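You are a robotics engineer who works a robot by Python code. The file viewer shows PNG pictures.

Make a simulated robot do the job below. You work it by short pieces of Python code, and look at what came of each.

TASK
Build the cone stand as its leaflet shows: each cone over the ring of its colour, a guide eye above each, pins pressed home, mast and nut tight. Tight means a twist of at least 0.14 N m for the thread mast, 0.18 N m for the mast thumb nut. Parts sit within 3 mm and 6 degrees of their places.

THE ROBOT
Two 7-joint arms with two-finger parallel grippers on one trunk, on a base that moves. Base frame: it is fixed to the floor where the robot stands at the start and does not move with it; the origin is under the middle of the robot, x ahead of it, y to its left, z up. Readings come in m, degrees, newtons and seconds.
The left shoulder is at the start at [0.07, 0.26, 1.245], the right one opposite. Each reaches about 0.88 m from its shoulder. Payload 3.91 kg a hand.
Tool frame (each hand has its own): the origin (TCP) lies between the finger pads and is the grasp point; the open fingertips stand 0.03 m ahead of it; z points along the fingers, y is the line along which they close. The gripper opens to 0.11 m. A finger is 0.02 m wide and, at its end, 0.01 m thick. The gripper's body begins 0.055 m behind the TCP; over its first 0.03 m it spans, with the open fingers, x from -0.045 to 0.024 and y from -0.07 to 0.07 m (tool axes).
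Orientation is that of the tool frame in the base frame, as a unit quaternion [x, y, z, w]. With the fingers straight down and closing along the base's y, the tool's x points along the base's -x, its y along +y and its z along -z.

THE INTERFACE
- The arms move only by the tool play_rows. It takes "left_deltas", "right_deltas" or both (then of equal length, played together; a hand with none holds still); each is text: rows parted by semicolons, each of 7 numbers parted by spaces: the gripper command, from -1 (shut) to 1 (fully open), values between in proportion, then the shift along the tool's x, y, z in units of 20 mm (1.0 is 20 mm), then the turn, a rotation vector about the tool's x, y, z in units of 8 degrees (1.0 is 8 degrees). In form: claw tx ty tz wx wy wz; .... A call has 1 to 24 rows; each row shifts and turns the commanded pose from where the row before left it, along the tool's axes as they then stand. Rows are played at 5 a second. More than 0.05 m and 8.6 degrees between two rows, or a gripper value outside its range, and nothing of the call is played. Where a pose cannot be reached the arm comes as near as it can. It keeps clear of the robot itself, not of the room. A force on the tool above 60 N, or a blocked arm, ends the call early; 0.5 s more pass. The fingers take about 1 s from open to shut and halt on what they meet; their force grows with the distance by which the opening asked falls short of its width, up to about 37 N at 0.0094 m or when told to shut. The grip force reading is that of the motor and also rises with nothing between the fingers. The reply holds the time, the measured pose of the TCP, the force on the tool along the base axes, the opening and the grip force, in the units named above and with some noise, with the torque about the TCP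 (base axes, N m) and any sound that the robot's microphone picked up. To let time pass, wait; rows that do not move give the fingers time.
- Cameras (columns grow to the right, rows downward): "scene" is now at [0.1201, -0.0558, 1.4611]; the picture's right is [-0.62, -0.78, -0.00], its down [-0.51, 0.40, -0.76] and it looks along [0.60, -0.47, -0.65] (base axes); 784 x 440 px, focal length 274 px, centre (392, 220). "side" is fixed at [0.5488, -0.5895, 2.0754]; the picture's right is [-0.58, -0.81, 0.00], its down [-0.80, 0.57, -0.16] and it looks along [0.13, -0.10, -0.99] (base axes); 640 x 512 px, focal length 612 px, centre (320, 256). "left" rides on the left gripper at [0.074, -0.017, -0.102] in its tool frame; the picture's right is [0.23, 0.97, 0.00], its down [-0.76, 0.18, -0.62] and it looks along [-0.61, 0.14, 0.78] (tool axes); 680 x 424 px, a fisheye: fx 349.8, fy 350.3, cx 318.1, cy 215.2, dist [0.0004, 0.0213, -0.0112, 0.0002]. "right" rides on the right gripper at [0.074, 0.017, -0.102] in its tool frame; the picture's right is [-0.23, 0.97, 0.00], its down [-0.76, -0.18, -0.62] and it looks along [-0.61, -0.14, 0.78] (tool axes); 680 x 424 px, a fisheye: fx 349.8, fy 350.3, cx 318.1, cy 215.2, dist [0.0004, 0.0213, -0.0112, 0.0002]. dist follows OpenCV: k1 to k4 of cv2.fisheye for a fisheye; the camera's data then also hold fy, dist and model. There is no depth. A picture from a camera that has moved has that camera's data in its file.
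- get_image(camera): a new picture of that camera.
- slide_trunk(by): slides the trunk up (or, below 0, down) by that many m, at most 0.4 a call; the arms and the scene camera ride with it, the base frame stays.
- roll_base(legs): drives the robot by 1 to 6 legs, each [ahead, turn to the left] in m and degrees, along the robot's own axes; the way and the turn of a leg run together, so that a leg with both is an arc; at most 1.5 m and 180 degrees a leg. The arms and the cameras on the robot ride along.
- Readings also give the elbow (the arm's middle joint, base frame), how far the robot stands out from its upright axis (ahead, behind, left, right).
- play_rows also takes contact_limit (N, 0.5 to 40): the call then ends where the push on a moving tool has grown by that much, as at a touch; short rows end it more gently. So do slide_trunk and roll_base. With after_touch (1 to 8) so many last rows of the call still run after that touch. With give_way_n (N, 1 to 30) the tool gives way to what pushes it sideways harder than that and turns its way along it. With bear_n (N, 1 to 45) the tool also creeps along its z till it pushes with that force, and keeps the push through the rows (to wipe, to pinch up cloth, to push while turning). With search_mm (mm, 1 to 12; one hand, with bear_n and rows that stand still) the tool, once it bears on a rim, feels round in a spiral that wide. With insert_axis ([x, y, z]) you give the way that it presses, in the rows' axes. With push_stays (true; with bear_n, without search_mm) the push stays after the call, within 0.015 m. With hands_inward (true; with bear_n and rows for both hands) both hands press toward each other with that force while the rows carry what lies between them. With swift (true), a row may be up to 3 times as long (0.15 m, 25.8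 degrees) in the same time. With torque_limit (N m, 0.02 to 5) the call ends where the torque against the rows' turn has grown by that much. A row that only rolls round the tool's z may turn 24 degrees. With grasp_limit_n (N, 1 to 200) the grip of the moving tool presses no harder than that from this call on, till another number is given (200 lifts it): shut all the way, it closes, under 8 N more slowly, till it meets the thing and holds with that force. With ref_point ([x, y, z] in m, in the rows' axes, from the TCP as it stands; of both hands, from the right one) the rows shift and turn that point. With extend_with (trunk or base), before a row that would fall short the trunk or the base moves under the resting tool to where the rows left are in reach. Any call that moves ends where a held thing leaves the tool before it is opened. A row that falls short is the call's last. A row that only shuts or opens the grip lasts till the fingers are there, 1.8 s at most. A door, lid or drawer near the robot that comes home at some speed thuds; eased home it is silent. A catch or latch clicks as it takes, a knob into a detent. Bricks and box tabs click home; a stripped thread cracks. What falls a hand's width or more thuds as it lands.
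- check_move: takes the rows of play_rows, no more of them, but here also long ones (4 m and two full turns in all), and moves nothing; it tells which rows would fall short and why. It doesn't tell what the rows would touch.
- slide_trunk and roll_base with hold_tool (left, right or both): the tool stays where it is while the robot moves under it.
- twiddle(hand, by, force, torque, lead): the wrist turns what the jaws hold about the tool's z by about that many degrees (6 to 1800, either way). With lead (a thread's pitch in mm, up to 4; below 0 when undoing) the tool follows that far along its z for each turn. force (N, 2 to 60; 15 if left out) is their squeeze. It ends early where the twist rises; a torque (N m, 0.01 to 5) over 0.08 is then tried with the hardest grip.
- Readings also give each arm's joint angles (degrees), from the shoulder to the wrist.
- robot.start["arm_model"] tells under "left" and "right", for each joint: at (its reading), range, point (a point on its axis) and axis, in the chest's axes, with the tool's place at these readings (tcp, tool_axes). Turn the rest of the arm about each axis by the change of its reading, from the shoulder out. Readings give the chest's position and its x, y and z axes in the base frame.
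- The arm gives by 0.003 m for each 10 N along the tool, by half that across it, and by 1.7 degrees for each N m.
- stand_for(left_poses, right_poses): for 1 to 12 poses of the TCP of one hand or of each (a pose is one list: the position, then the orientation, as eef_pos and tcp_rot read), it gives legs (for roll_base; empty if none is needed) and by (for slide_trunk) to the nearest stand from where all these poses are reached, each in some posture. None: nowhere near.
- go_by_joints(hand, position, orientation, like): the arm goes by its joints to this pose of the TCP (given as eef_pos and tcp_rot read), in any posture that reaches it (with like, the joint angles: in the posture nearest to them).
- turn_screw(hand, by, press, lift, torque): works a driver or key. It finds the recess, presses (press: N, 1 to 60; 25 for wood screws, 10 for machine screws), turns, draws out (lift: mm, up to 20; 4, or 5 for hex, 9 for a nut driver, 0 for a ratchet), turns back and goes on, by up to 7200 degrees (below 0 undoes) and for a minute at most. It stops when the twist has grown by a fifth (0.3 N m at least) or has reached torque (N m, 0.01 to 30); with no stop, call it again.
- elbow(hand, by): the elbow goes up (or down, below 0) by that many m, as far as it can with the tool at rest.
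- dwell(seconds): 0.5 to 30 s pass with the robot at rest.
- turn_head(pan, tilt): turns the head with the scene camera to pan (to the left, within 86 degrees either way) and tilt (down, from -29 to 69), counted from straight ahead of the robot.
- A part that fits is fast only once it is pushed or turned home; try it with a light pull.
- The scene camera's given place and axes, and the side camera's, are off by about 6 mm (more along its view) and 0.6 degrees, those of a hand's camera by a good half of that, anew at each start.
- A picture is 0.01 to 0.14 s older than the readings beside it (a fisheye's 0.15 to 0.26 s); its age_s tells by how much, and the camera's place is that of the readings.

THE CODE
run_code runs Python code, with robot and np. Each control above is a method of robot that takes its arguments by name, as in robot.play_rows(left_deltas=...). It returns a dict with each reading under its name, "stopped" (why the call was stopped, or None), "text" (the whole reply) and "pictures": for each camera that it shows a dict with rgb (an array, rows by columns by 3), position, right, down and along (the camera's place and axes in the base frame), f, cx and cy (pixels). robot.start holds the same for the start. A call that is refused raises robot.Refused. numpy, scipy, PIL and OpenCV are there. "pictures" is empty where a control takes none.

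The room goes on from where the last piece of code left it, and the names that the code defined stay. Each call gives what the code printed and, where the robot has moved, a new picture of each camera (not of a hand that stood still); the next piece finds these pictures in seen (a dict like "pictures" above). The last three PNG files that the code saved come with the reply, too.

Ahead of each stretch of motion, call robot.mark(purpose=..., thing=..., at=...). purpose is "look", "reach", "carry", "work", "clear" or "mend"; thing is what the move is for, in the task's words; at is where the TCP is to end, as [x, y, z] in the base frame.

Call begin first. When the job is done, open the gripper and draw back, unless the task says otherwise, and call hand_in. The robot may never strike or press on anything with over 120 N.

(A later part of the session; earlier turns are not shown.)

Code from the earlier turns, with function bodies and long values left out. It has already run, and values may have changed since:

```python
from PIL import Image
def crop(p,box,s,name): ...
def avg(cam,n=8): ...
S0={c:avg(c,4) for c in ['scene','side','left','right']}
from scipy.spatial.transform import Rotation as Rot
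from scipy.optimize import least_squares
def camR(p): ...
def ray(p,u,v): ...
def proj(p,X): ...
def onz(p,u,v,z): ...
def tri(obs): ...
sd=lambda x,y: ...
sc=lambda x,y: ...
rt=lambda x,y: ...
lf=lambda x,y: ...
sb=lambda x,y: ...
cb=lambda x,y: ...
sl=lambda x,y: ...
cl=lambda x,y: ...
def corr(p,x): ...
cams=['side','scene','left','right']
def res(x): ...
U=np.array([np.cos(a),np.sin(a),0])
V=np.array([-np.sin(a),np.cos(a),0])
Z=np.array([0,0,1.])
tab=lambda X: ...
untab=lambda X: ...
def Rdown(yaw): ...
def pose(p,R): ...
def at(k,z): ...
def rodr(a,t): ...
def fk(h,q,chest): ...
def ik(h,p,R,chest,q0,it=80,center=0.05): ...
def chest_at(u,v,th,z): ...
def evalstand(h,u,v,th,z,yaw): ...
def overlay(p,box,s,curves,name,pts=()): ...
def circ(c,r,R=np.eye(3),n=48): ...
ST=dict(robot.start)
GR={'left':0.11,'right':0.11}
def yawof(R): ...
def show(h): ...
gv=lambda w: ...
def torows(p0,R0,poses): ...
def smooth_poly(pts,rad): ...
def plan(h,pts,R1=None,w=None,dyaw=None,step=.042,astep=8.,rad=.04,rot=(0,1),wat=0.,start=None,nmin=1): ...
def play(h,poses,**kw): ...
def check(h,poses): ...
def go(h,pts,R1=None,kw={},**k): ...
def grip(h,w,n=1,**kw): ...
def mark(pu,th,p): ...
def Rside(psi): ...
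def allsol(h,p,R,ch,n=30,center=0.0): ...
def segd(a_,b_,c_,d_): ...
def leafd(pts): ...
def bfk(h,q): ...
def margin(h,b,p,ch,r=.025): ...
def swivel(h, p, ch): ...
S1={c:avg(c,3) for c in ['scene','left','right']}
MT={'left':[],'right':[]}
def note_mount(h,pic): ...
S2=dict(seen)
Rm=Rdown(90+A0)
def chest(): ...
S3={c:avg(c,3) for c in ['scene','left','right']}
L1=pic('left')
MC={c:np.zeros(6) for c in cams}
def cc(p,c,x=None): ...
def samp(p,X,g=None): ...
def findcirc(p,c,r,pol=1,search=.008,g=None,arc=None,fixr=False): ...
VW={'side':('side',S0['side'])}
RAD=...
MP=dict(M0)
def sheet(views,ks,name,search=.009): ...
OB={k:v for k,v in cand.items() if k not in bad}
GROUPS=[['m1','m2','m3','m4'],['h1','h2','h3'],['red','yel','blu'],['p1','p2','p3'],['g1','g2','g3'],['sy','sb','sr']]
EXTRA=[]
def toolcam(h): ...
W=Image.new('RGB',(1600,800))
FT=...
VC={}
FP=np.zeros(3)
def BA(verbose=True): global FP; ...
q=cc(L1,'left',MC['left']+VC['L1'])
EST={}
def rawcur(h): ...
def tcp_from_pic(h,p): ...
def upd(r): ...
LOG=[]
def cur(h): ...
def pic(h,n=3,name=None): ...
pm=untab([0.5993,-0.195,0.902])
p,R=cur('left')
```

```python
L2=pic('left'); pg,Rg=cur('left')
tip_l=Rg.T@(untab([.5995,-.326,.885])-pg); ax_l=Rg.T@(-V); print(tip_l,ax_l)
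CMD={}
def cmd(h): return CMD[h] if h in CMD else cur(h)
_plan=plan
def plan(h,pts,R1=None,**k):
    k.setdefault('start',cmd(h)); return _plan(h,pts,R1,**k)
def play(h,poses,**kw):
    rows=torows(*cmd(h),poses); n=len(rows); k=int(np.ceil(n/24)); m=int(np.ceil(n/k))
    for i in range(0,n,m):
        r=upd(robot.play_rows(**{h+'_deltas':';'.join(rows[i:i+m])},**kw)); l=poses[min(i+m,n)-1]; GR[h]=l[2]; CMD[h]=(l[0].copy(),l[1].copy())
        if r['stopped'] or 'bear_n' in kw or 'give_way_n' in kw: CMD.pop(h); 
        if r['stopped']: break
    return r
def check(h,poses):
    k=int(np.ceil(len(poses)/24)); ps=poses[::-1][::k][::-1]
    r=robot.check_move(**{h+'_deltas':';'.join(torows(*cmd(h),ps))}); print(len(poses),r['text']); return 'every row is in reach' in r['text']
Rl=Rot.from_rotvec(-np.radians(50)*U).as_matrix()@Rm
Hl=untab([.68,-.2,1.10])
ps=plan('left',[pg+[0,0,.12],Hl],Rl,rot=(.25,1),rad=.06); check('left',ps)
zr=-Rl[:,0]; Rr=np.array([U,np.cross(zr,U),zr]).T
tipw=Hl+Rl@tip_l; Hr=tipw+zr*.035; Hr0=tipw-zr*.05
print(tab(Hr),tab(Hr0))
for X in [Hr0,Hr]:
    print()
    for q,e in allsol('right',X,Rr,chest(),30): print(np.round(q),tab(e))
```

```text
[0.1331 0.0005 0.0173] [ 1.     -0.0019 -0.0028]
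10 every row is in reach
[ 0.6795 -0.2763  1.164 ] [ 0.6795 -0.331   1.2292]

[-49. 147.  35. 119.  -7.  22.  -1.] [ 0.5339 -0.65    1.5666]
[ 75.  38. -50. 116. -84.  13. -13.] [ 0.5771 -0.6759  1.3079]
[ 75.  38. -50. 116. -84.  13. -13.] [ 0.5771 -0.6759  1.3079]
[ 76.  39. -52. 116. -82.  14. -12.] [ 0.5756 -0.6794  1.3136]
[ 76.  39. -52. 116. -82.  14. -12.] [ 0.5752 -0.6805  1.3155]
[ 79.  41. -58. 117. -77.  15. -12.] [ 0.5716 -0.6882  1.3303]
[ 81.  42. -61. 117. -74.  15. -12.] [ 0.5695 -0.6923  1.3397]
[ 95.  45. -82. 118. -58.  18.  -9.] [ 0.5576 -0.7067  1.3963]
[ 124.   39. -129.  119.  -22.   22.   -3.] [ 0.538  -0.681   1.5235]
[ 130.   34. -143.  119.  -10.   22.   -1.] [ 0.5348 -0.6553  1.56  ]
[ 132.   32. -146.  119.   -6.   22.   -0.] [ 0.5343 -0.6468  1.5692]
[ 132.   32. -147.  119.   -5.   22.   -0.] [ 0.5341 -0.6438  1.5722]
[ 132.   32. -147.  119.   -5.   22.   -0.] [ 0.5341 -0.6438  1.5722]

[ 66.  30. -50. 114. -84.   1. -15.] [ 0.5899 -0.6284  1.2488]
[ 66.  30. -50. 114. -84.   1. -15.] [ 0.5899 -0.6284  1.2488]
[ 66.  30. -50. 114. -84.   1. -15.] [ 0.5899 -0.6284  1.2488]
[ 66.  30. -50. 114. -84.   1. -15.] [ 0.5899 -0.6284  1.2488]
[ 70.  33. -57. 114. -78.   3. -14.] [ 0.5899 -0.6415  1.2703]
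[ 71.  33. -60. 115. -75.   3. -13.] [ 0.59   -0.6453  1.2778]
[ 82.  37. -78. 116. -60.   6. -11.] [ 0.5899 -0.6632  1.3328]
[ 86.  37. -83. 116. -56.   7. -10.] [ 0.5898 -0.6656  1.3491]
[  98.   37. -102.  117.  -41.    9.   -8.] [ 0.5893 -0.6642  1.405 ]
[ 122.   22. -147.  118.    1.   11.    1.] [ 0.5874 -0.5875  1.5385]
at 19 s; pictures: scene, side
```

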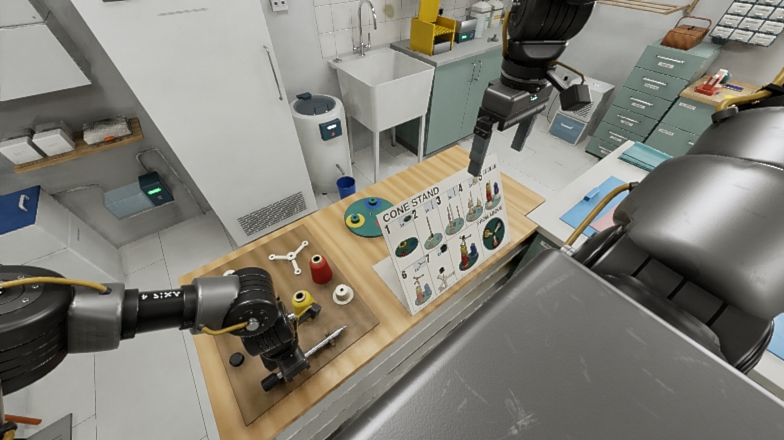

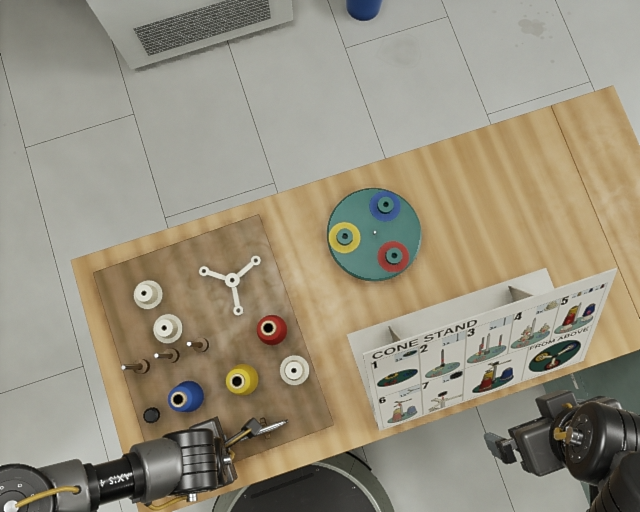

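```python
Hr0=tipw-zr*.06
qt,e,_=ik('right',Hr0,Rr,chest(),[105,44,-98,118,-46,19,-7],center=0); print(qt,e)
q0=np.array(ST['right_joint angles'])
for t in np.linspace(0,1,11):
    x,R,pts,_=fk('right',q0+(qt-q0)*t,chest()); print(round(t,1),tab(x),tab(pts[5]),tab(pts[3]))
```

```text
[105.9792  46.2844 -98.312  118.2407 -47.2201  20.9743  -7.6407] 5.633020636477473e-16
0.0 [ 0.5186 -0.6423  1.316 ] [ 0.5188 -0.6423  1.506 ] [ 0.2914 -0.7419  1.6182]
0.1 [ 0.5184 -0.6553  1.2968] [ 0.5013 -0.6863  1.4835] [ 0.2571 -0.7775  1.5699]
0.2 [ 0.5274 -0.6538  1.2726] [ 0.4953 -0.7147  1.4497] [ 0.2416 -0.8051  1.514 ]
0.3 [ 0.5456 -0.6375  1.2489] [ 0.5034 -0.7255  1.4119] [ 0.2463 -0.8238  1.4572]
0.4 [ 0.5708 -0.6072  1.2302] [ 0.525  -0.7186  1.3772] [ 0.2702 -0.8333  1.4066]
0.5 [ 0.5989 -0.5654  1.2195] [ 0.5562 -0.6951  1.3515] [ 0.3099 -0.8335  1.368 ]
0.6 [ 0.6253 -0.5156  1.2169] [ 0.5913 -0.6578  1.3382] [ 0.3604 -0.8245  1.3461]
0.7 [ 0.6464 -0.4627  1.2204] [ 0.6244 -0.6107  1.3375] [ 0.4154 -0.807   1.3434]
0.8 [ 0.6611 -0.4119  1.2266] [ 0.6512 -0.5586  1.347 ] [ 0.4684 -0.7816  1.3602]
0.9 [ 0.6709 -0.3685  1.2325] [ 0.6694 -0.5066  1.363 ] [ 0.5133 -0.7494  1.3946]
1.0 [ 0.6795 -0.3374  1.2368] [ 0.6795 -0.4595  1.3823] [ 0.5448 -0.7114  1.4431]
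at 19 s; pictures: none, as the robot has not moved
```

```python
mark('carry','thread mast',Hl)
play('left',ps); show('left'); print(Hl)
mark('reach','thread mast',Hr)
r=upd(robot.go_by_joints(hand='right',position=list(map(float,Hr0)),orientation=list(map(float,Rot.from_matrix(Rr).as_quat())),like=list(map(float,qt)))); CMD.pop('right',None)
show('right'); print(Hr0,zr); show('left')
R1=pic('right'); L3=pic('left')
pl,Rl_=cur('left')
axis=[pl+Rl_@(tip_l-ax_l*t) for t in np.linspace(0,.213,20)]
overlay(R1,(180,0,480,260),4,[(axis,'red')],'a.png')
```

```text
left t 21.6 stop None p [ 0.5994 -0.3746  1.1016] yaw 74.3 z [-0.2045 -0.7379 -0.6432] F [-0.5, 0.4, -0.8] T [0.01, 0.01, 0.02] open 0.012 37.2 
  q [85.3, 30.6, -104.2, 111.8, -26.8, 0.1, -103.1] elb [0.6209 0.2255 1.3327]
[ 0.6003 -0.3768  1.1   ]
right t 25.7 stop None p [ 0.5627 -0.5095  1.2351] yaw 164.4 z [ 0.173   0.6214 -0.7642] F [0.5, -0.4, 0.2] T [0.06, -0.02, -0.01] open 0.1102 0.0 
  q [104.1, 46.3, -95.9, 118.0, -48.8, 20.7, -8.0] elb [ 0.5454 -0.7152  1.4359]
[ 0.5627 -0.5089  1.2368] [ 0.1742  0.6187 -0.766 ]
left t 25.7 stop None p [ 0.5989 -0.375   1.1013] yaw 74.3 z [-0.2063 -0.7361 -0.6446] F [-0.3, 0.5, -1.6] T [0.0, -0.01, 0.0] open 0.012 36.9 
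  q [85.1, 30.5, -104.2, 111.7, -26.8, 0.0, -103.2] elb [0.6203 0.2268 1.3368]
at 26 s; pictures: scene, right, left, side, a.png
```

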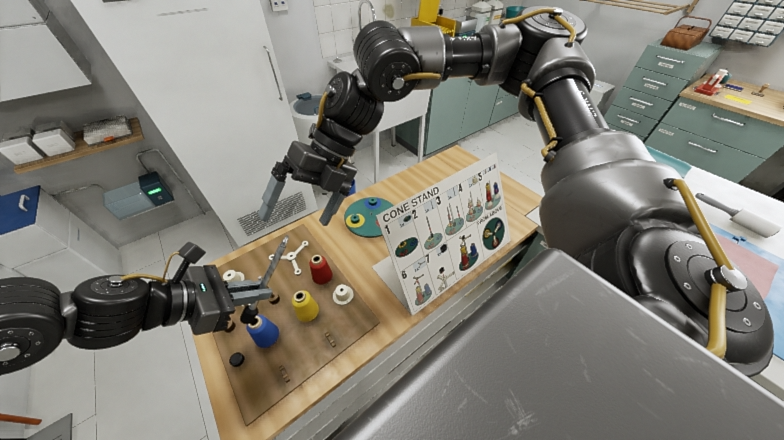

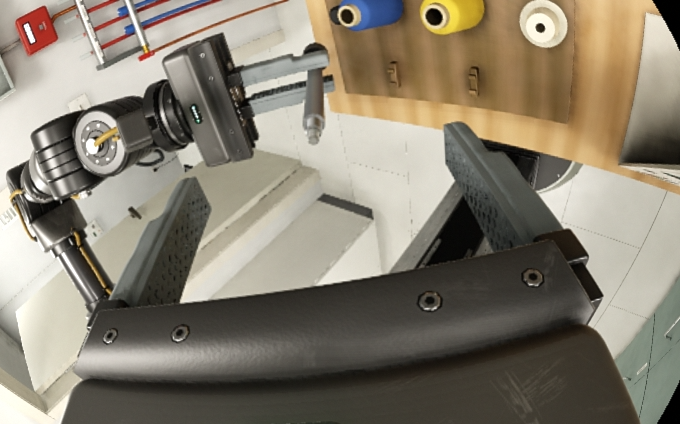

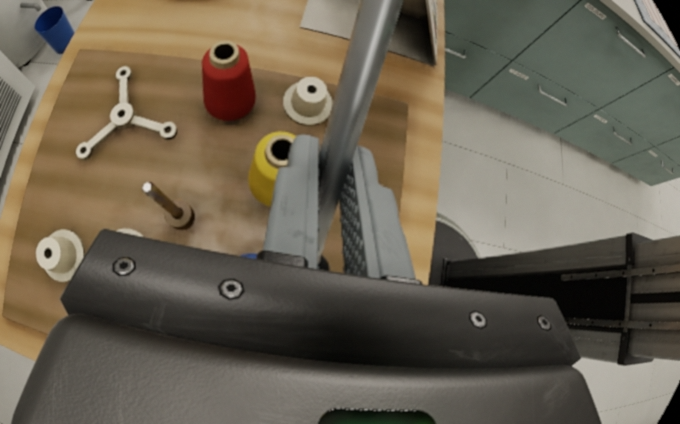

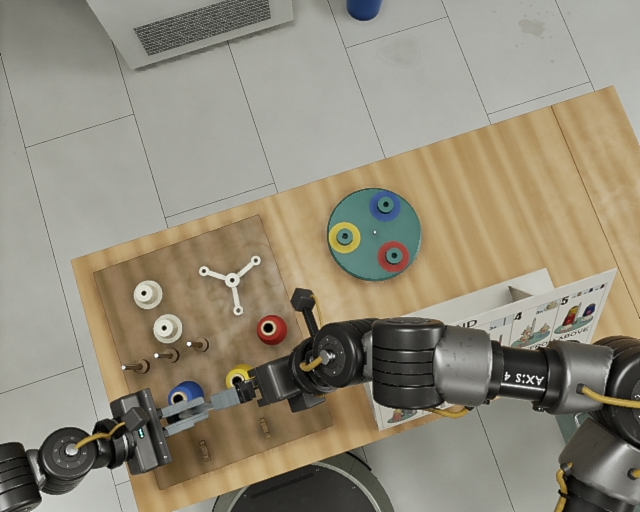

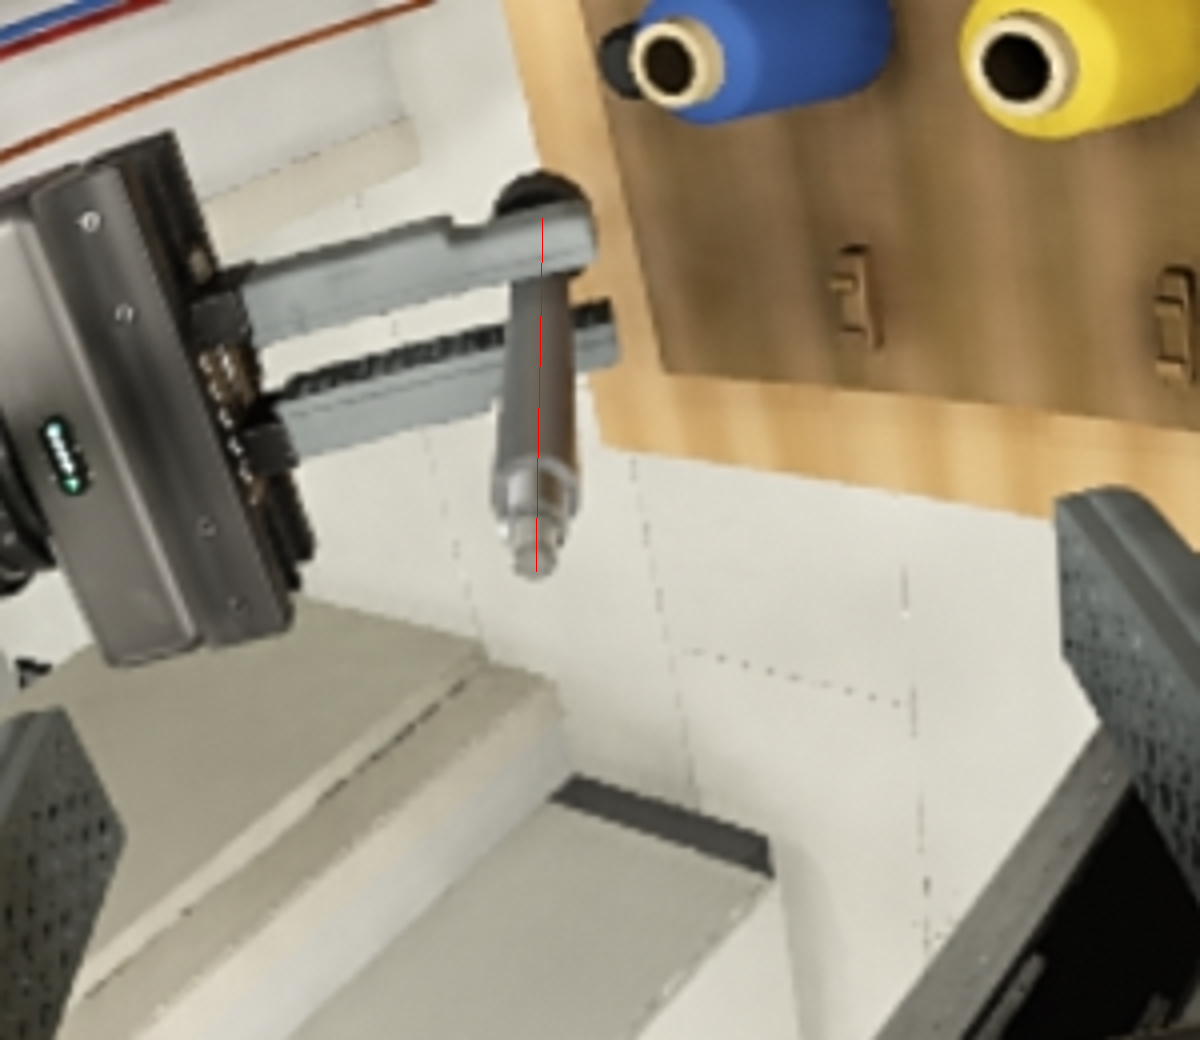

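```python
pic('right',name='R1'); pic('left',name='L3')
RAD.update(red=.0095,yel=.0095,blu=.0095)
cand=sheet(['R1','L3'],list(RAD),'c.png',search=.004)
tip_l[1]=0; ax_l[1]=0; ax_l/=np.linalg.norm(ax_l)
def ho_target():
    pl,Rl_=cur('left'); z=-Rl_@ax_l; x=-Rl_[:,1]; x=x-z*(x@z); x/=np.linalg.norm(x)
    return pl+Rl_@tip_l+z*.035,np.array([x,np.cross(z,x),z]).T
Hr,Rr2=ho_target(); print(Rr2.T@Rr)
mark('reach','thread mast',Hr)
go('right',[Hr],Rr2,w=.035,step=.03); show('right')
def err(h,p,R):
    x,Q=cur(h); return np.round(R.T@(x-p)*1000,2),np.round(np.degrees(Rot.from_matrix(R.T@Q).as_rotvec()),2)
print(err('right',Hr,Rr2),err('right',*ho_target()))
R2=pic('right'); L4=pic('left')
def toolcirc(pc,z,r,x=0,y=0): p,R=pc['tcp']; return circ(p+R@[x,y,z],r,R)
def toolline(pc,z0,z1,x=0,y=0): p,R=pc['tcp']; return [p+R@[x,y,z] for z in np.linspace(z0,z1,30)]
overlay(R2,(200,20,440,300),4,[(toolline(R2,-.035,.178),'red')]+[(toolcirc(R2,z,r),'lime') for z,r in [(-.035,.0025),(-.015,.006)]],'a.png')
overlay(L4,(280,0,480,120),6,[(toolline(R2,0,.1),'red')],'b.png')
```

```text
[[ 1.     -0.0009  0.0002]
 [ 0.0009  1.     -0.0004]
 [-0.0002  0.0004  1.    ]]
right t 27.1 stop None p [ 0.5789 -0.4487  1.1641] yaw 164.4 z [ 0.1726  0.616  -0.7686] F [0.3, 0.4, -1.1] T [0.02, -0.02, 0.0] open 0.0347 0.3 
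  q [95.1, 37.3, -97.4, 116.8, -44.9, 8.4, -8.0] elb [ 0.586  -0.6662  1.3951]
(array([0.64, 0.49, 0.84]), array([-0.2 , -0.04, -0.13])) (array([0.69, 0.74, 0.75]), array([-0.2 , -0.05, -0.15]))
at 27 s; pictures: scene, right, side, c.png, a.png, b.png
```

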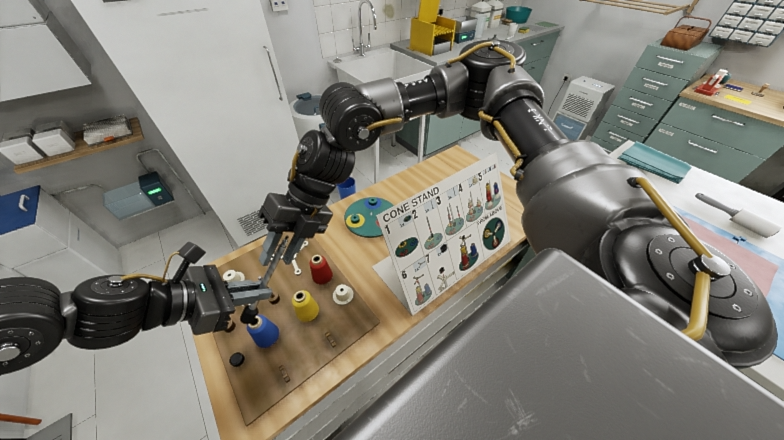

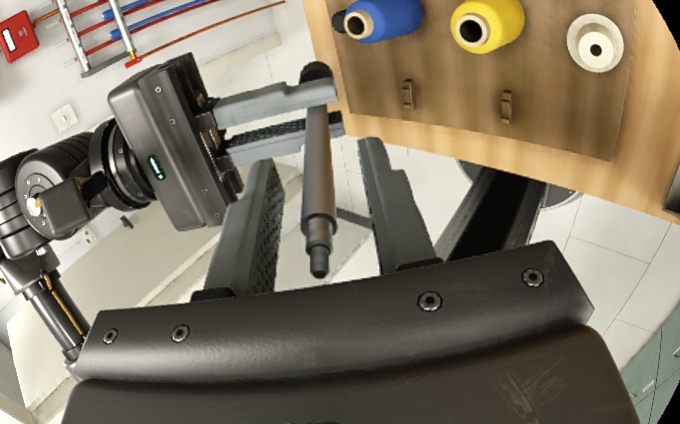

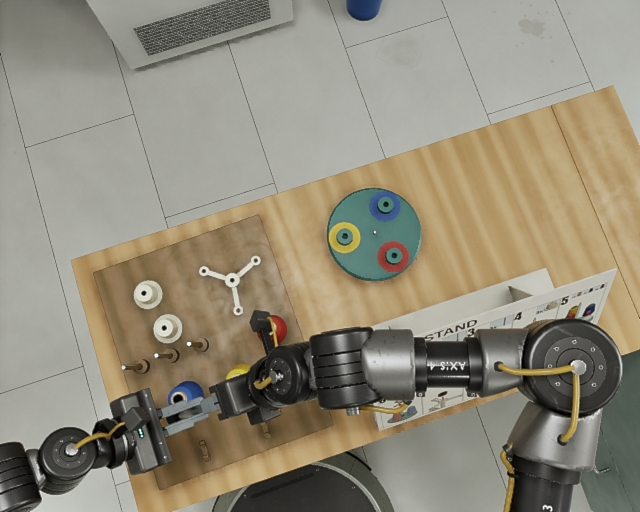

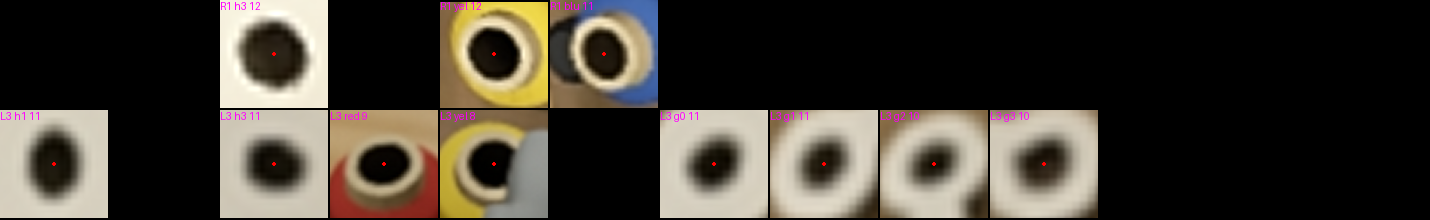

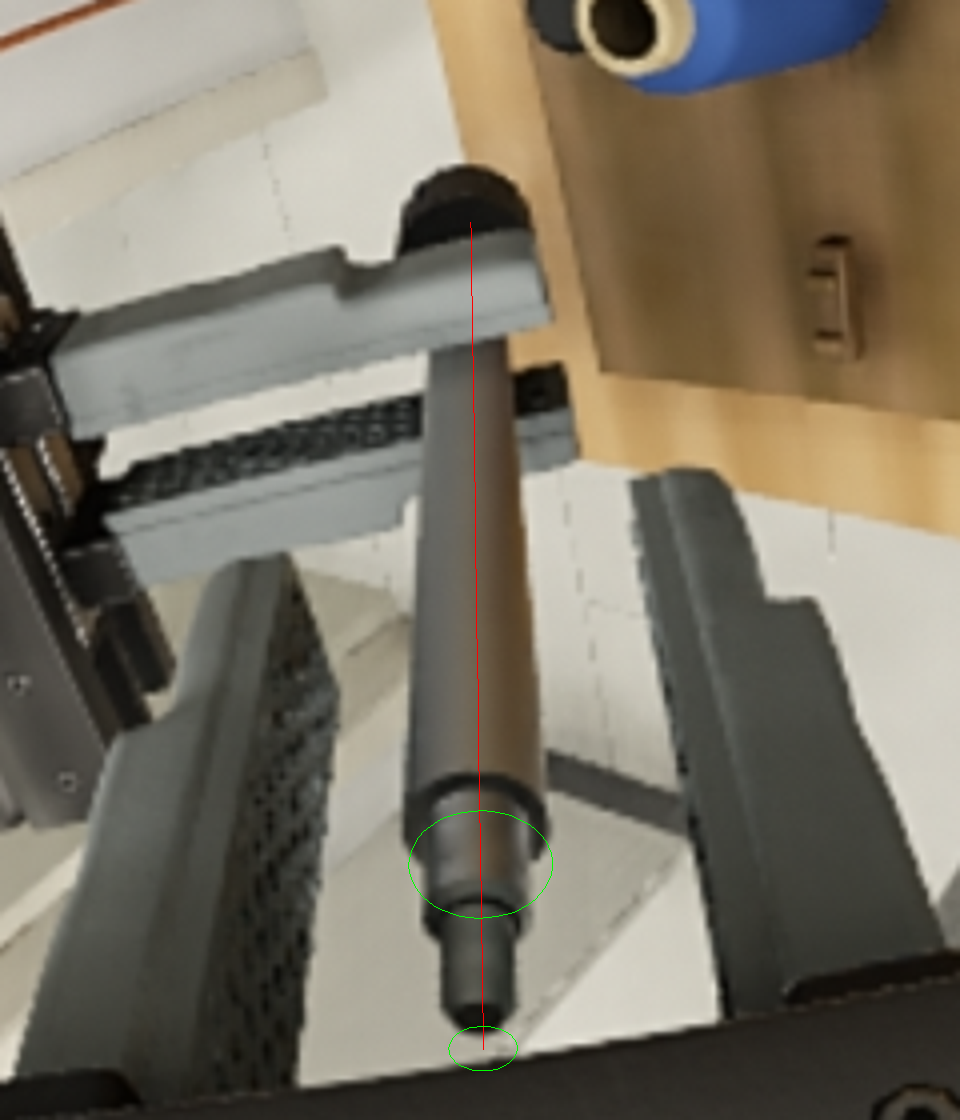

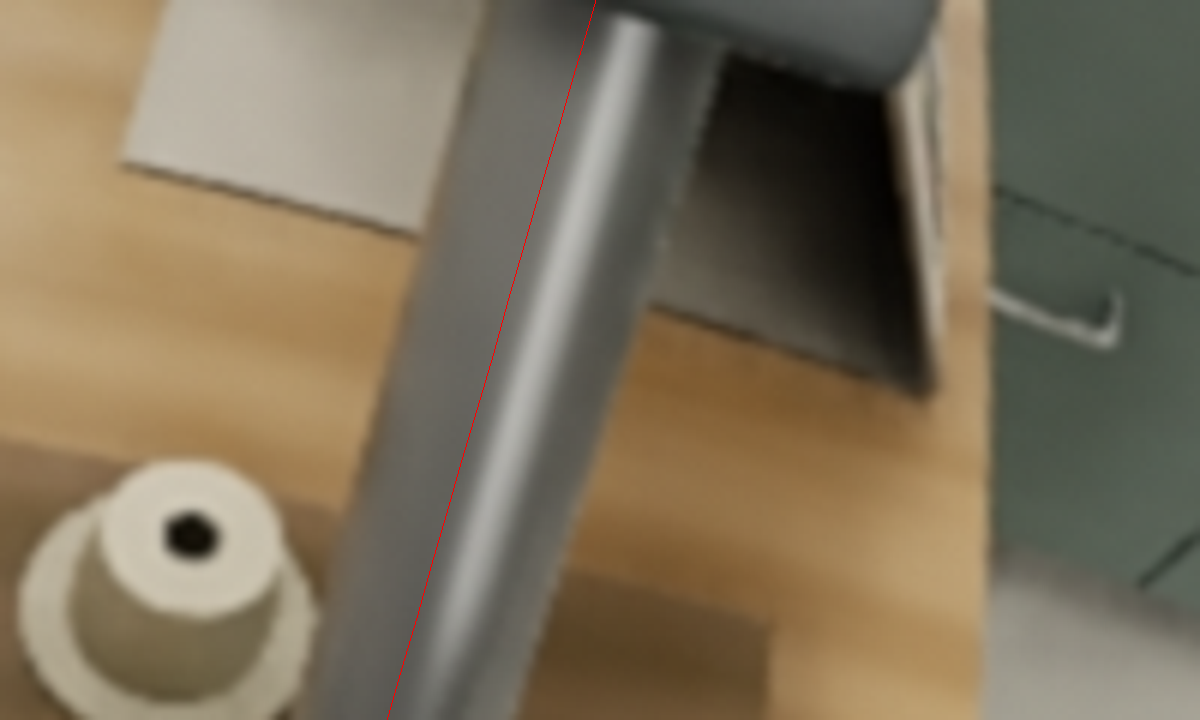

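```python
cand.pop(('L3','yel')); OB.update(cand)
pic('right',name='R2'); OB.update(sheet(['R2'],['h3','yel','blu'],'c.png',search=.004))
FT+=[('right',.0347,-1,1,200+289/4,20+551/4),('right',.0347,-1,-1,200+341/4,20+692/4),('right',.0347,1,1,200+629/4,20+479/4)]
BA(False); print(FP)
R2=pic('right'); L4=pic('left'); pl,Rl_=cur('left')
for y in (-1,1): print((proj(R2,pl+Rl_@[.0096,y*.0071,.0296])-(200,20))*4)
overlay(L4,(280,0,480,180),5,[([pl+Rl_@[x,y,.017] for x in np.linspace(0,.08,10)],'red') for y in(-.006,0,.006)]+[(toolline(R2,0,.1),'lime')],'b.png')
```

```text
side [ 0.0041  0.0004  0.0029 -0.0006  0.0001  0.0044] +- [0.0026 0.0025 0.0014 0.0023 0.0023 0.0015]
scene [-0.0012  0.0021 -0.0022  0.0021  0.0064 -0.0008] +- [0.001  0.0012 0.0009 0.0014 0.0012 0.0012]
left [-0.0035  0.0006 -0.0019 -0.0008 -0.0092 -0.    ] +- [0.0002 0.0004 0.0005 0.0011 0.0009 0.0009]
right [-0.001  -0.0019 -0.0016  0.0037  0.0022  0.0054] +- [0.0002 0.0004 0.0006 0.0011 0.001  0.0009]
[-0.0004  0.0012 -0.0006]
[538.6753 332.1145]
[558.6363 419.8449]
at 27 s; pictures: c.png, b.png
```

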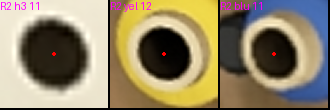

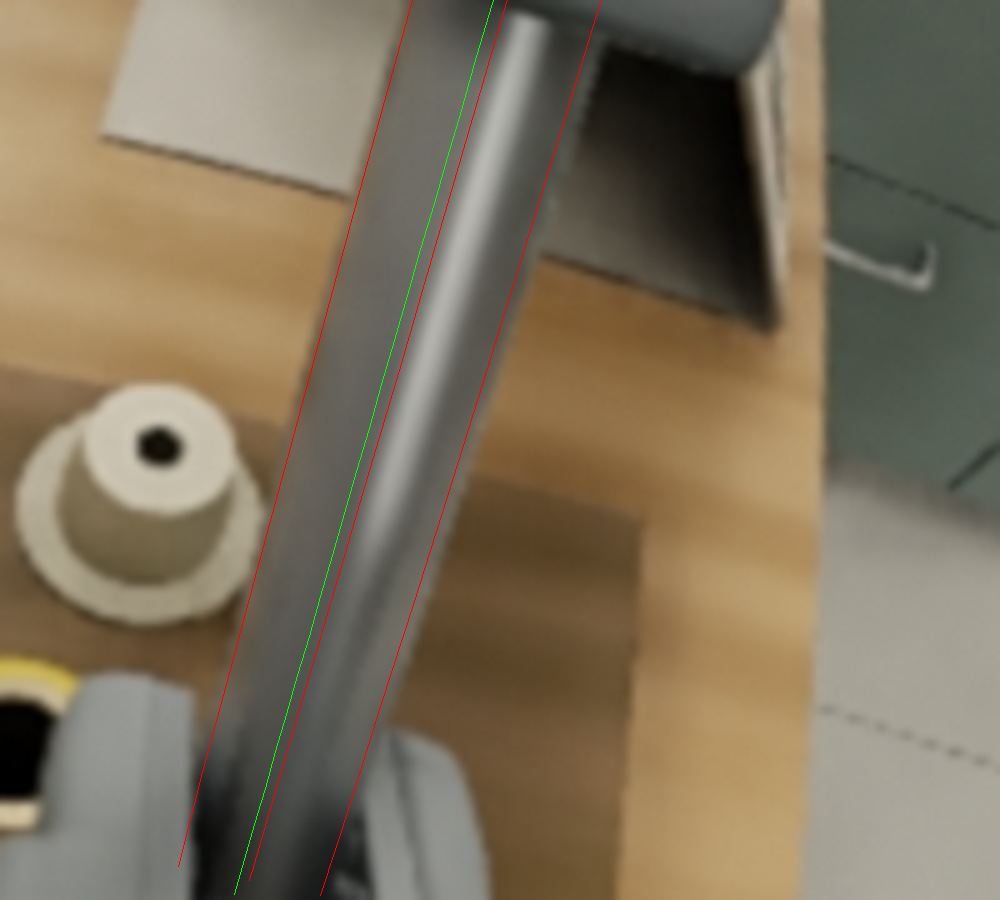

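```python
pr,Rr_=cur('right')
cv=[([pr+Rr_@[x,y,z] for x,z in [(-.0096,.02),(-.0096,.0294),(.0096,.0294),(.0096,.02)]],c) for y,c in [(-.0185,'red'),(-.025,'lime')]]
q=dict(L4); q['rgb']=(255*(q['rgb']/255.)**.6).astype(np.uint8)
overlay(q,(340,0,460,60),10,cv,'a.png')
ys=np.arange(-.010,.0101,.0005)
for x in [.05,.045,.035]:
    print(x,np.round(samp(L4,np.array([pl+Rl_@[x,y,.0175] for y in ys]),L4['rgb'][...,0].astype(float))).astype(int))
cv=[([pl+Rl_@[x,y,z] for x,z in [(-.0096,-.03),(-.0096,.0294),(.0096,.0294),(.0096,0),(.0096,-.03)]],c) for y,c in [(-.0071,'red'),(.0071,'lime')]]
overlay(R2,(200,50,360,180),8,cv,'b.png')
sdq=pic('side')
cv+=[([pr+Rr_@[x,y,z] for x,z in [(-.0096,-.04),(-.0096,.0294),(.0096,.0294),(.0096,-.04)]],c) for y,c in [(-.028,'yellow')]]
overlay(sdq,(140,360,280,440),10,cv,'c.png')
```

```text
0.05 [166 165 164 163 162 162 158 141 119 112 109 106 105 105 103 103 102 104 104 106 112 129 155 175 175 159 137 113  95  88  85  85  86  95 110 123 128
 129 128 128 128]
0.045 [177 176 175 174 174 174 169 145 113 107 107 106 105 104 103 102 100 100  99 100 107 125 153 175 174 159 138 112  95  90  89  90  92 102 124 142 146
 146 146 146 146]
0.035 [186 142 117 111 111 112 111 111 110 108 108 106 104 101  99  96  96  94  94  95 102 118 143 160 160 146 126 106  94  94  99 101 105 110 105  91  91
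  92  91  92  91]
at 27 s; pictures: a.png, b.png, c.png
```

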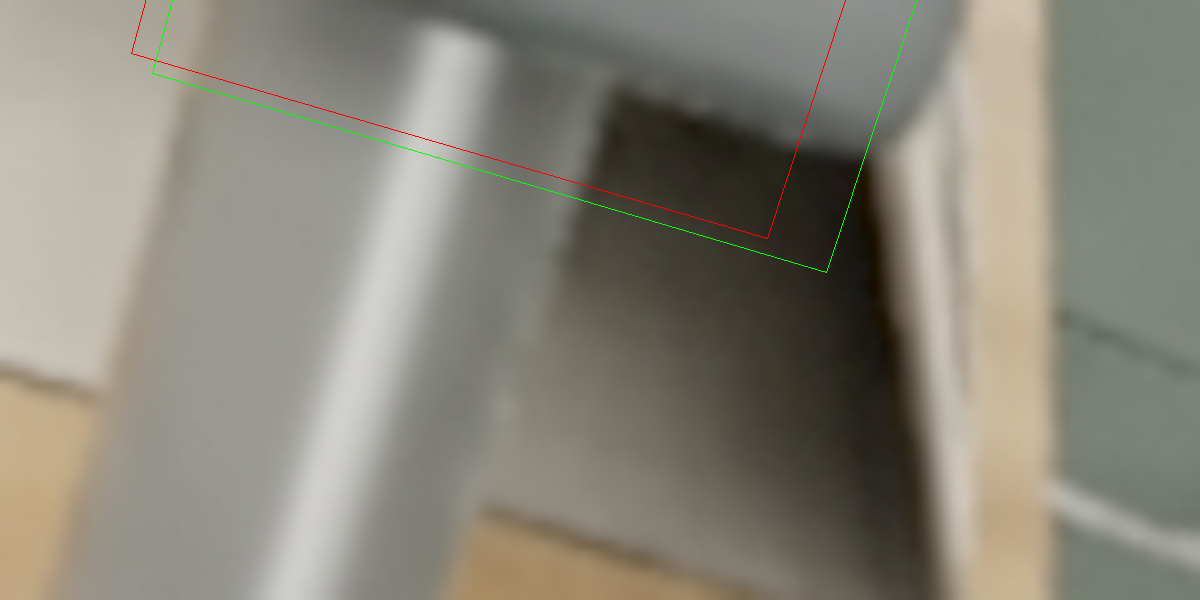

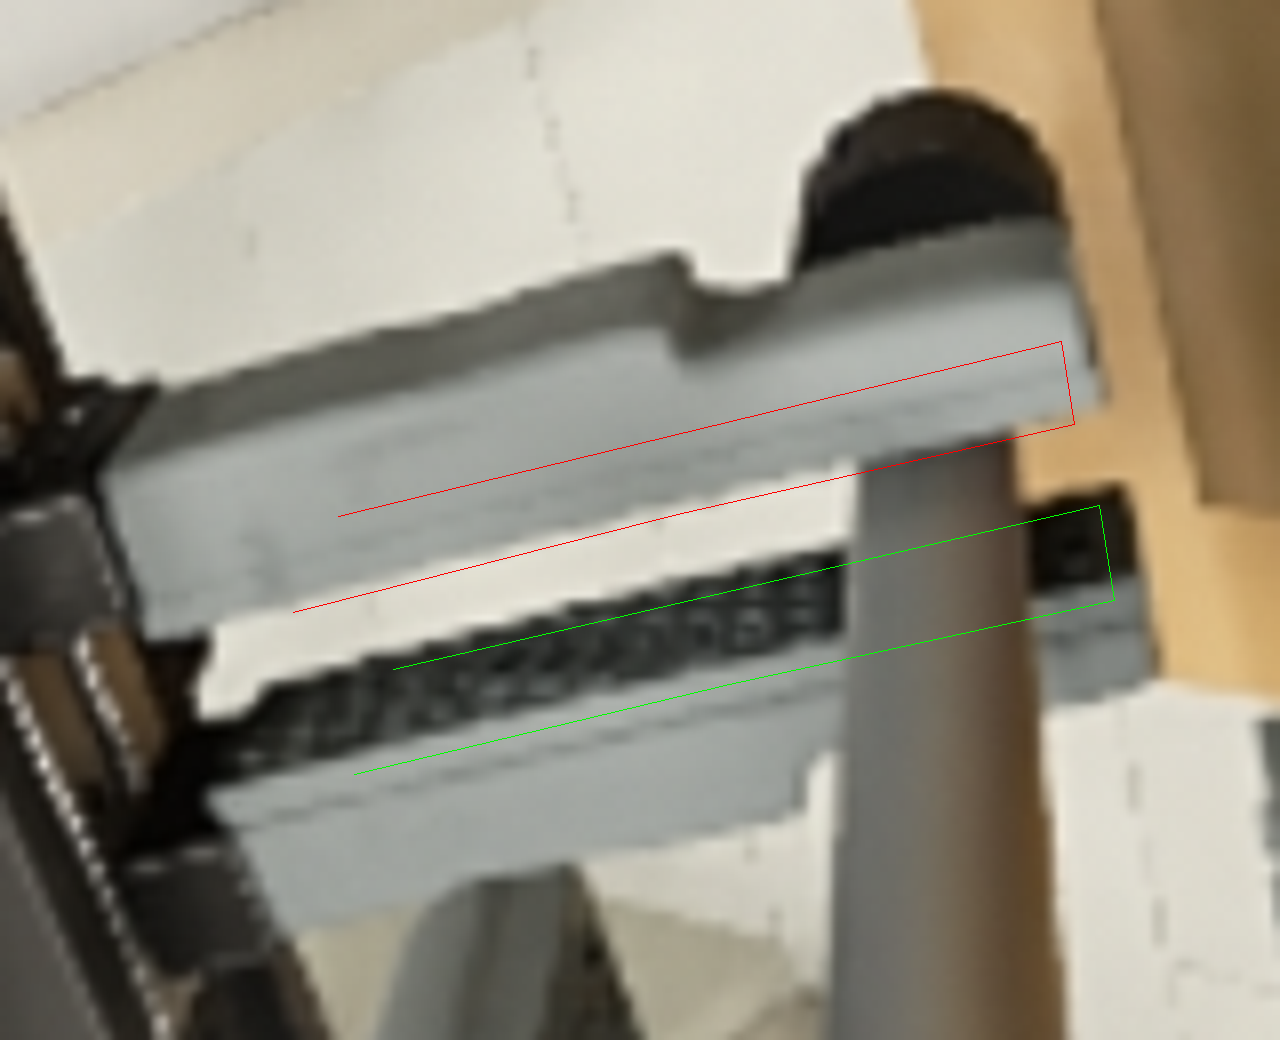

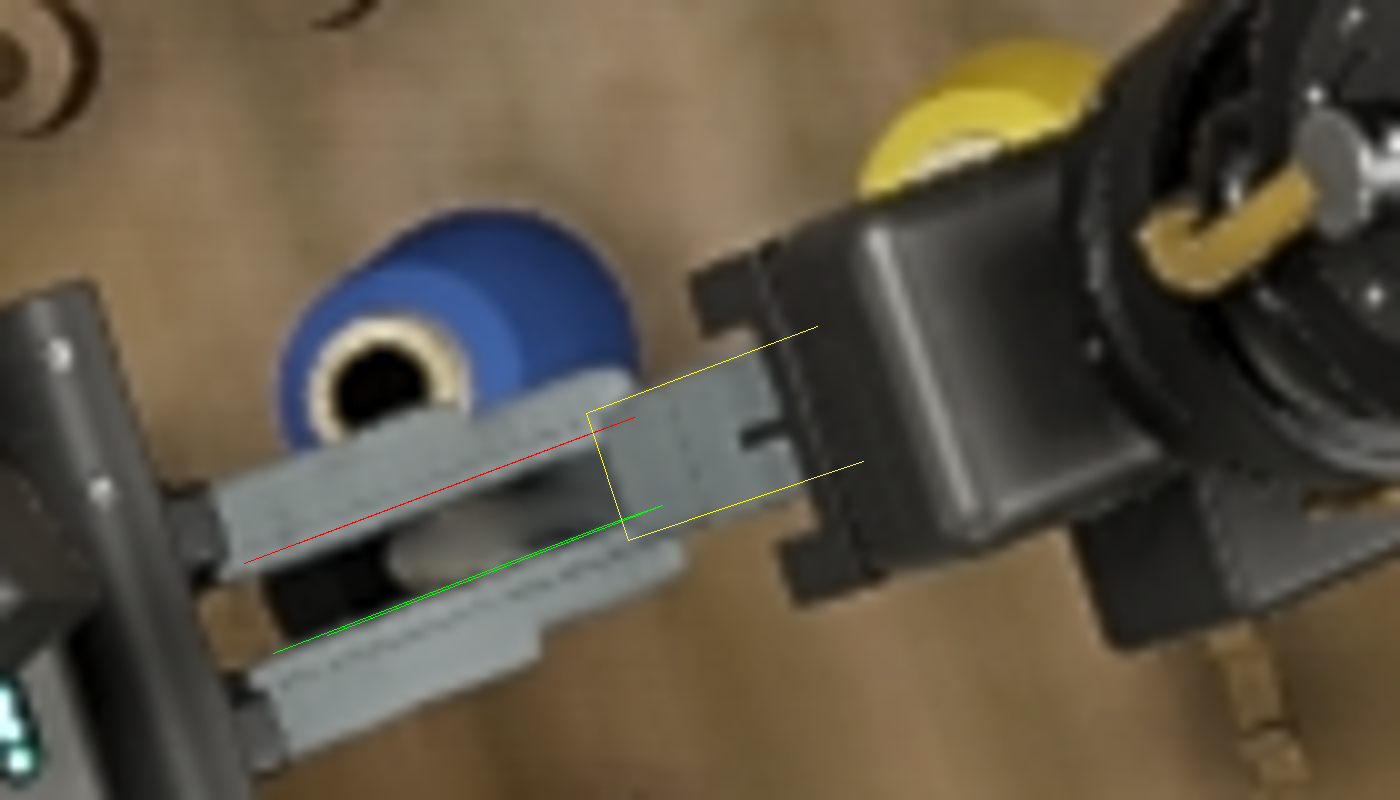

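```python
grip('right',0.0); show('right'); show('left')
if .010<ST['right_opening']<.015 and ST['right_grip_force']>25:
    pl,Rl_=cmd('left'); back=pl-Rl_[:,2]*.15
    mark('clear','thread mast',back)
    grip('left',.05); go('left',[back]); show('left'); show('right')
R3=pic('right')
overlay(R3,(220,20,420,300),4,[(toolline(R3,-.031,.182),'red')]+[(toolcirc(R3,z,r),'lime') for z,r in [(.182,.015),(.15,.015)]],'a.png')
```

```text
right t 27.9 stop None p [ 0.5782 -0.4485  1.1658] yaw 164.4 z [ 0.1764  0.6183 -0.7659] F [0.1, 0.9, 0.4] T [0.07, -0.05, 0.0] open 0.0124 37.2 
  q [95.0, 37.3, -97.4, 116.8, -44.8, 8.5, -8.0] elb [ 0.5863 -0.664   1.3949]
left t 27.9 stop None p [ 0.5988 -0.3749  1.1011] yaw 74.3 z [-0.2067 -0.7361 -0.6445] F [-1.1, -1.6, -0.7] T [0.02, -0.02, 0.03] open 0.012 37.0 
  q [85.1, 30.5, -104.2, 111.7, -26.7, 0.0, -103.2] elb [0.6203 0.2268 1.3368]
left t 30.3 stop None p [ 0.6292 -0.2641  1.1988] yaw 74.5 z [-0.2067 -0.7375 -0.6429] F [-0.3, 0.3, -0.7] T [0.0, 0.01, 0.01] open 0.0499 0.1 
  q [96.8, 49.0, -100.1, 120.1, -34.7, 14.7, -100.9] elb [0.5518 0.3261 1.3962]
right t 30.3 stop None p [ 0.5788 -0.4489  1.1662] yaw 164.4 z [ 0.1748  0.6143 -0.7695] F [0.1, -0.3, -0.2] T [-0.04, 0.03, 0.0] open 0.012 37.4 
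  q [95.1, 37.2, -97.5, 116.8, -45.0, 8.5, -8.0] elb [ 0.5884 -0.6667  1.3926]
at 30 s; pictures: scene, right, left, side, a.png
```

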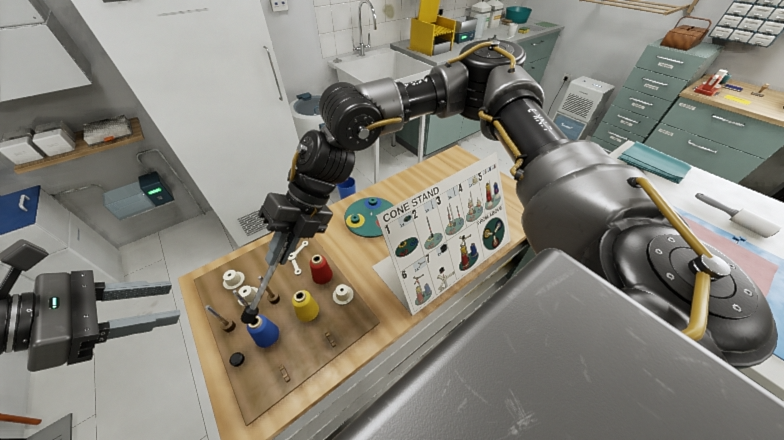

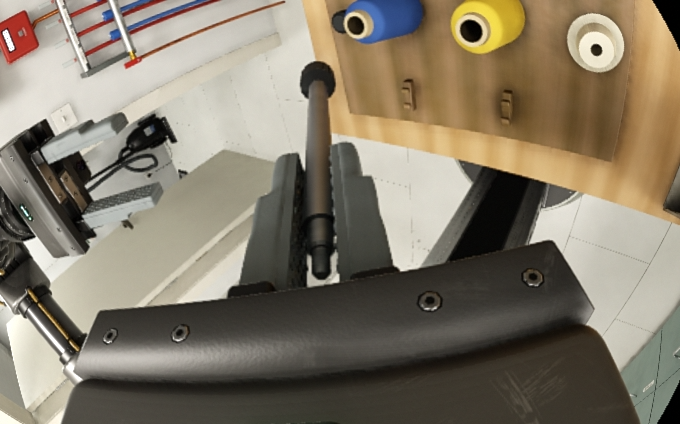

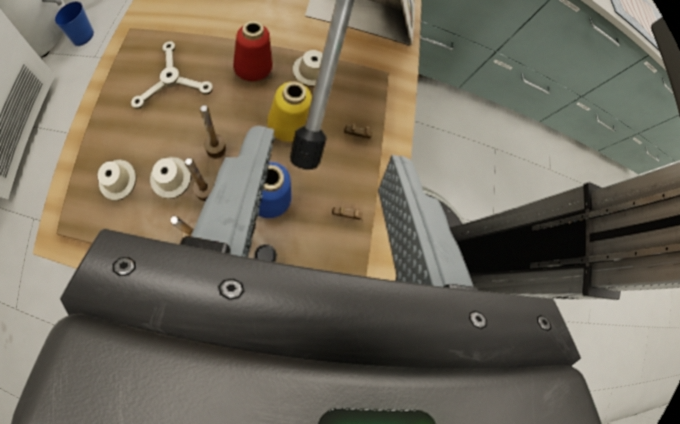

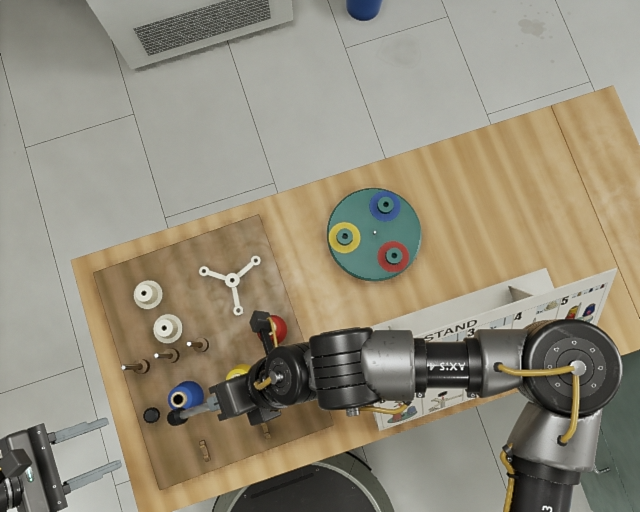

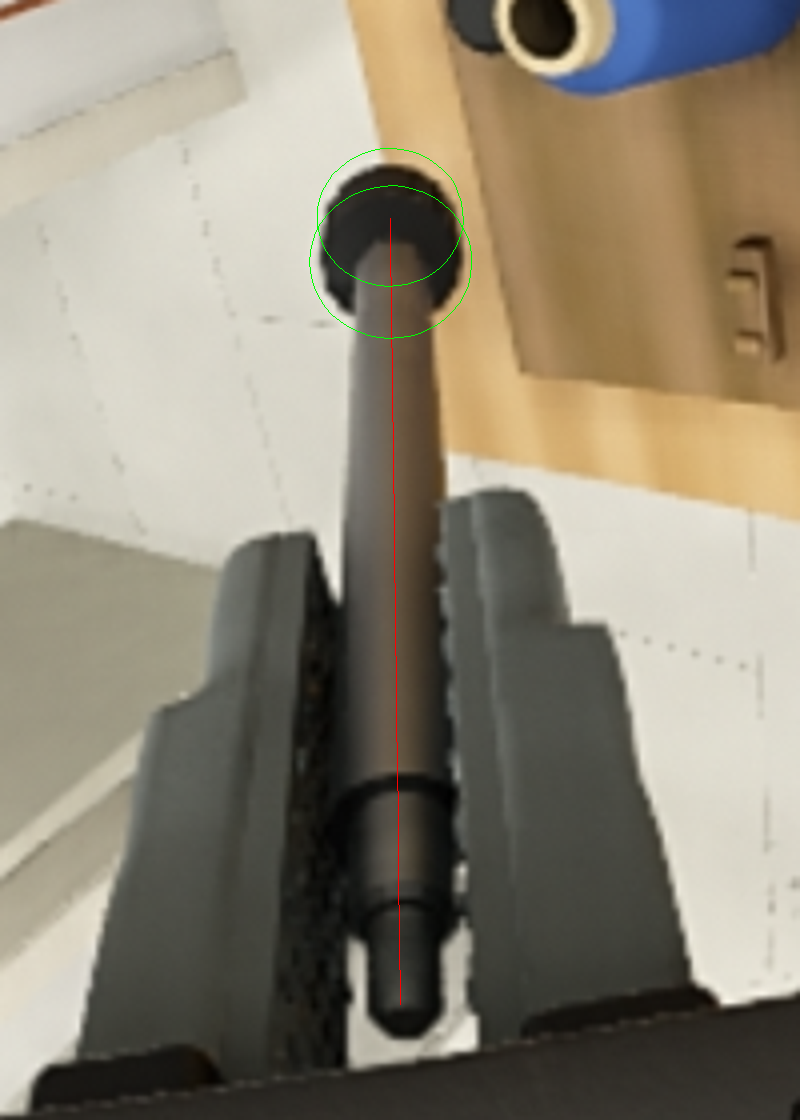

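```python
L5=pic('left')
q=cc(L1,'left',MC['left']+VC['L1']); Rv=np.array([U,Z,-V]).T
q['rgb']=(255*(q['rgb']/255.)**.6).astype(np.uint8)
overlay(q,(275,160,355,250),12,[(circ(untab([.5995,v,.885]),r,Rv),'lime') for v,r in [(-.114,.014),(-.146,.014),(-.146,.006)]],'a.png')
q=dict(L5);q['rgb']=(255*(q['rgb']/255.)**.6).astype(np.uint8)
overlay(q,(270,0,370,180),7,[(toolline(R3,-.031,.182),'red')]+[(toolcirc(R3,z,r),'lime') for z,r in [(.182,.014),(.15,.014)]],'b.png')
above=np.r_[MP['stud'][:2],1.135]
for dy in [100,115,125]:
    ps=plan('right',[untab([.80,-.38,1.20]),np.r_[above[:2],1.19],above],Rdown(164.4+dy),dyaw=dy,rot=(0,.85),rad=.08); check('right',ps+[(above-[0,0,.08],ps[-1][1],0)])
    q=ST['right_joint angles']
    for p,R,w in ps:
        q,e,pts=ik('right',p,R,chest(),q,it=15)
        if dy==115: print(tab(p),tab(p+R[:,2]*.182),np.round(q),round(e,3),round(leafd(pts),2))
```

```text
18 every row is in reach
20 every row is in reach
[ 0.6867 -0.2825  1.1675] [ 0.6795 -0.1689  1.0255] [ 93.  37. -93. 113. -50.  13. -14.] 0.0 0.21
[ 0.7039 -0.2973  1.1724] [ 0.6836 -0.1917  1.0256] [ 95.  35. -94. 106. -55.  21. -24.] 0.0 0.22
[ 0.721  -0.312   1.1774] [ 0.6896 -0.2161  1.0259] [ 99.  32. -98.  98. -58.  29. -35.] 0.0 0.24
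[ 0.7382 -0.3268  1.1823] [ 0.6978 -0.2417  1.0265] [ 103.   29. -104.   91.  -61.   35.  -46.] 0.0 0.26
[ 0.7549 -0.3421  1.1869] [ 0.7079 -0.2686  1.0272] [ 106.   25. -110.   83.  -63.   42.  -58.] 0.0 0.27
[ 0.7706 -0.3587  1.1908] [ 0.7192 -0.2971  1.0274] [ 109.   20. -117.   76.  -65.   47.  -71.] 0.0 0.29
[ 0.785  -0.3766  1.1937] [ 0.7316 -0.3269  1.027 ] [ 111.   16. -124.   70.  -67.   52.  -83.] 0.0 0.3
[ 0.7979 -0.3957  1.1958] [ 0.7447 -0.3574  1.026 ] [ 112.   13. -131.   64.  -69.   56.  -96.] 0.0 0.31
[ 0.8093 -0.4158  1.197 ] [ 0.7582 -0.3882  1.0245] [ 113.   10. -137.   60.  -70.   58. -107.] 0.0 0.32
[ 0.819  -0.4368  1.1972] [ 0.772  -0.4186  1.0223] [ 113.    9. -140.   57.  -71.   58. -118.] 0.0 0.32
[ 0.8272 -0.4584  1.1966] [ 0.7858 -0.4481  1.0196] [ 113.    9. -142.   55.  -73.   56. -129.] 0.0 0.32
[ 0.8348 -0.4803  1.1956] [ 0.8002 -0.4762  1.017 ] [ 112.   10. -141.   53.  -74.   53. -138.] 0.0 0.33
[ 0.8424 -0.5021  1.1946] [ 0.8154 -0.5024  1.0146] [ 112.   12. -140.   52.  -75.   48. -148.] 0.0 0.33
[ 0.85   -0.524   1.1937] [ 0.8311 -0.5265  1.0127] [ 111.   15. -137.   51.  -76.   44. -158.] 0.0 0.33
[ 0.8576 -0.5458  1.1922] [ 0.8469 -0.5487  1.0105] [ 110.   17. -135.   50.  -76.   40. -167.] 0.0 0.32
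[ 0.865  -0.5672  1.1878] [ 0.8622 -0.5684  1.0058] [ 109.   20. -132.   49.  -76.   37. -177.] 0.0 0.32
[ 0.8746 -0.5947  1.1717] [ 0.8746 -0.5947  0.9897] [ 106.   20. -134.   41.  -75.   38. -186.] 0.0 0.31
[ 0.8787 -0.6066  1.147 ] [ 0.8787 -0.6066  0.965 ] [ 102.   19. -135.   36.  -74.   40. -188.] 0.0 0.3
[ 0.8791 -0.6077  1.135 ] [ 0.8791 -0.6077  0.953 ] [ 101.   19. -134.   35.  -74.   39. -188.] 0.0 0.29
21 right hand would fall short: row 18, 19, 20, 21 (row 18: joint 3, 7 at its end (1 is at the shoulder); short by 0.034 m and 3.0 degrees; another posture of the arm reaches the last pose; with extend_with the robot looks for a place from which the rows are in reach)
at 30 s; pictures: scene, side, a.png, b.png
```

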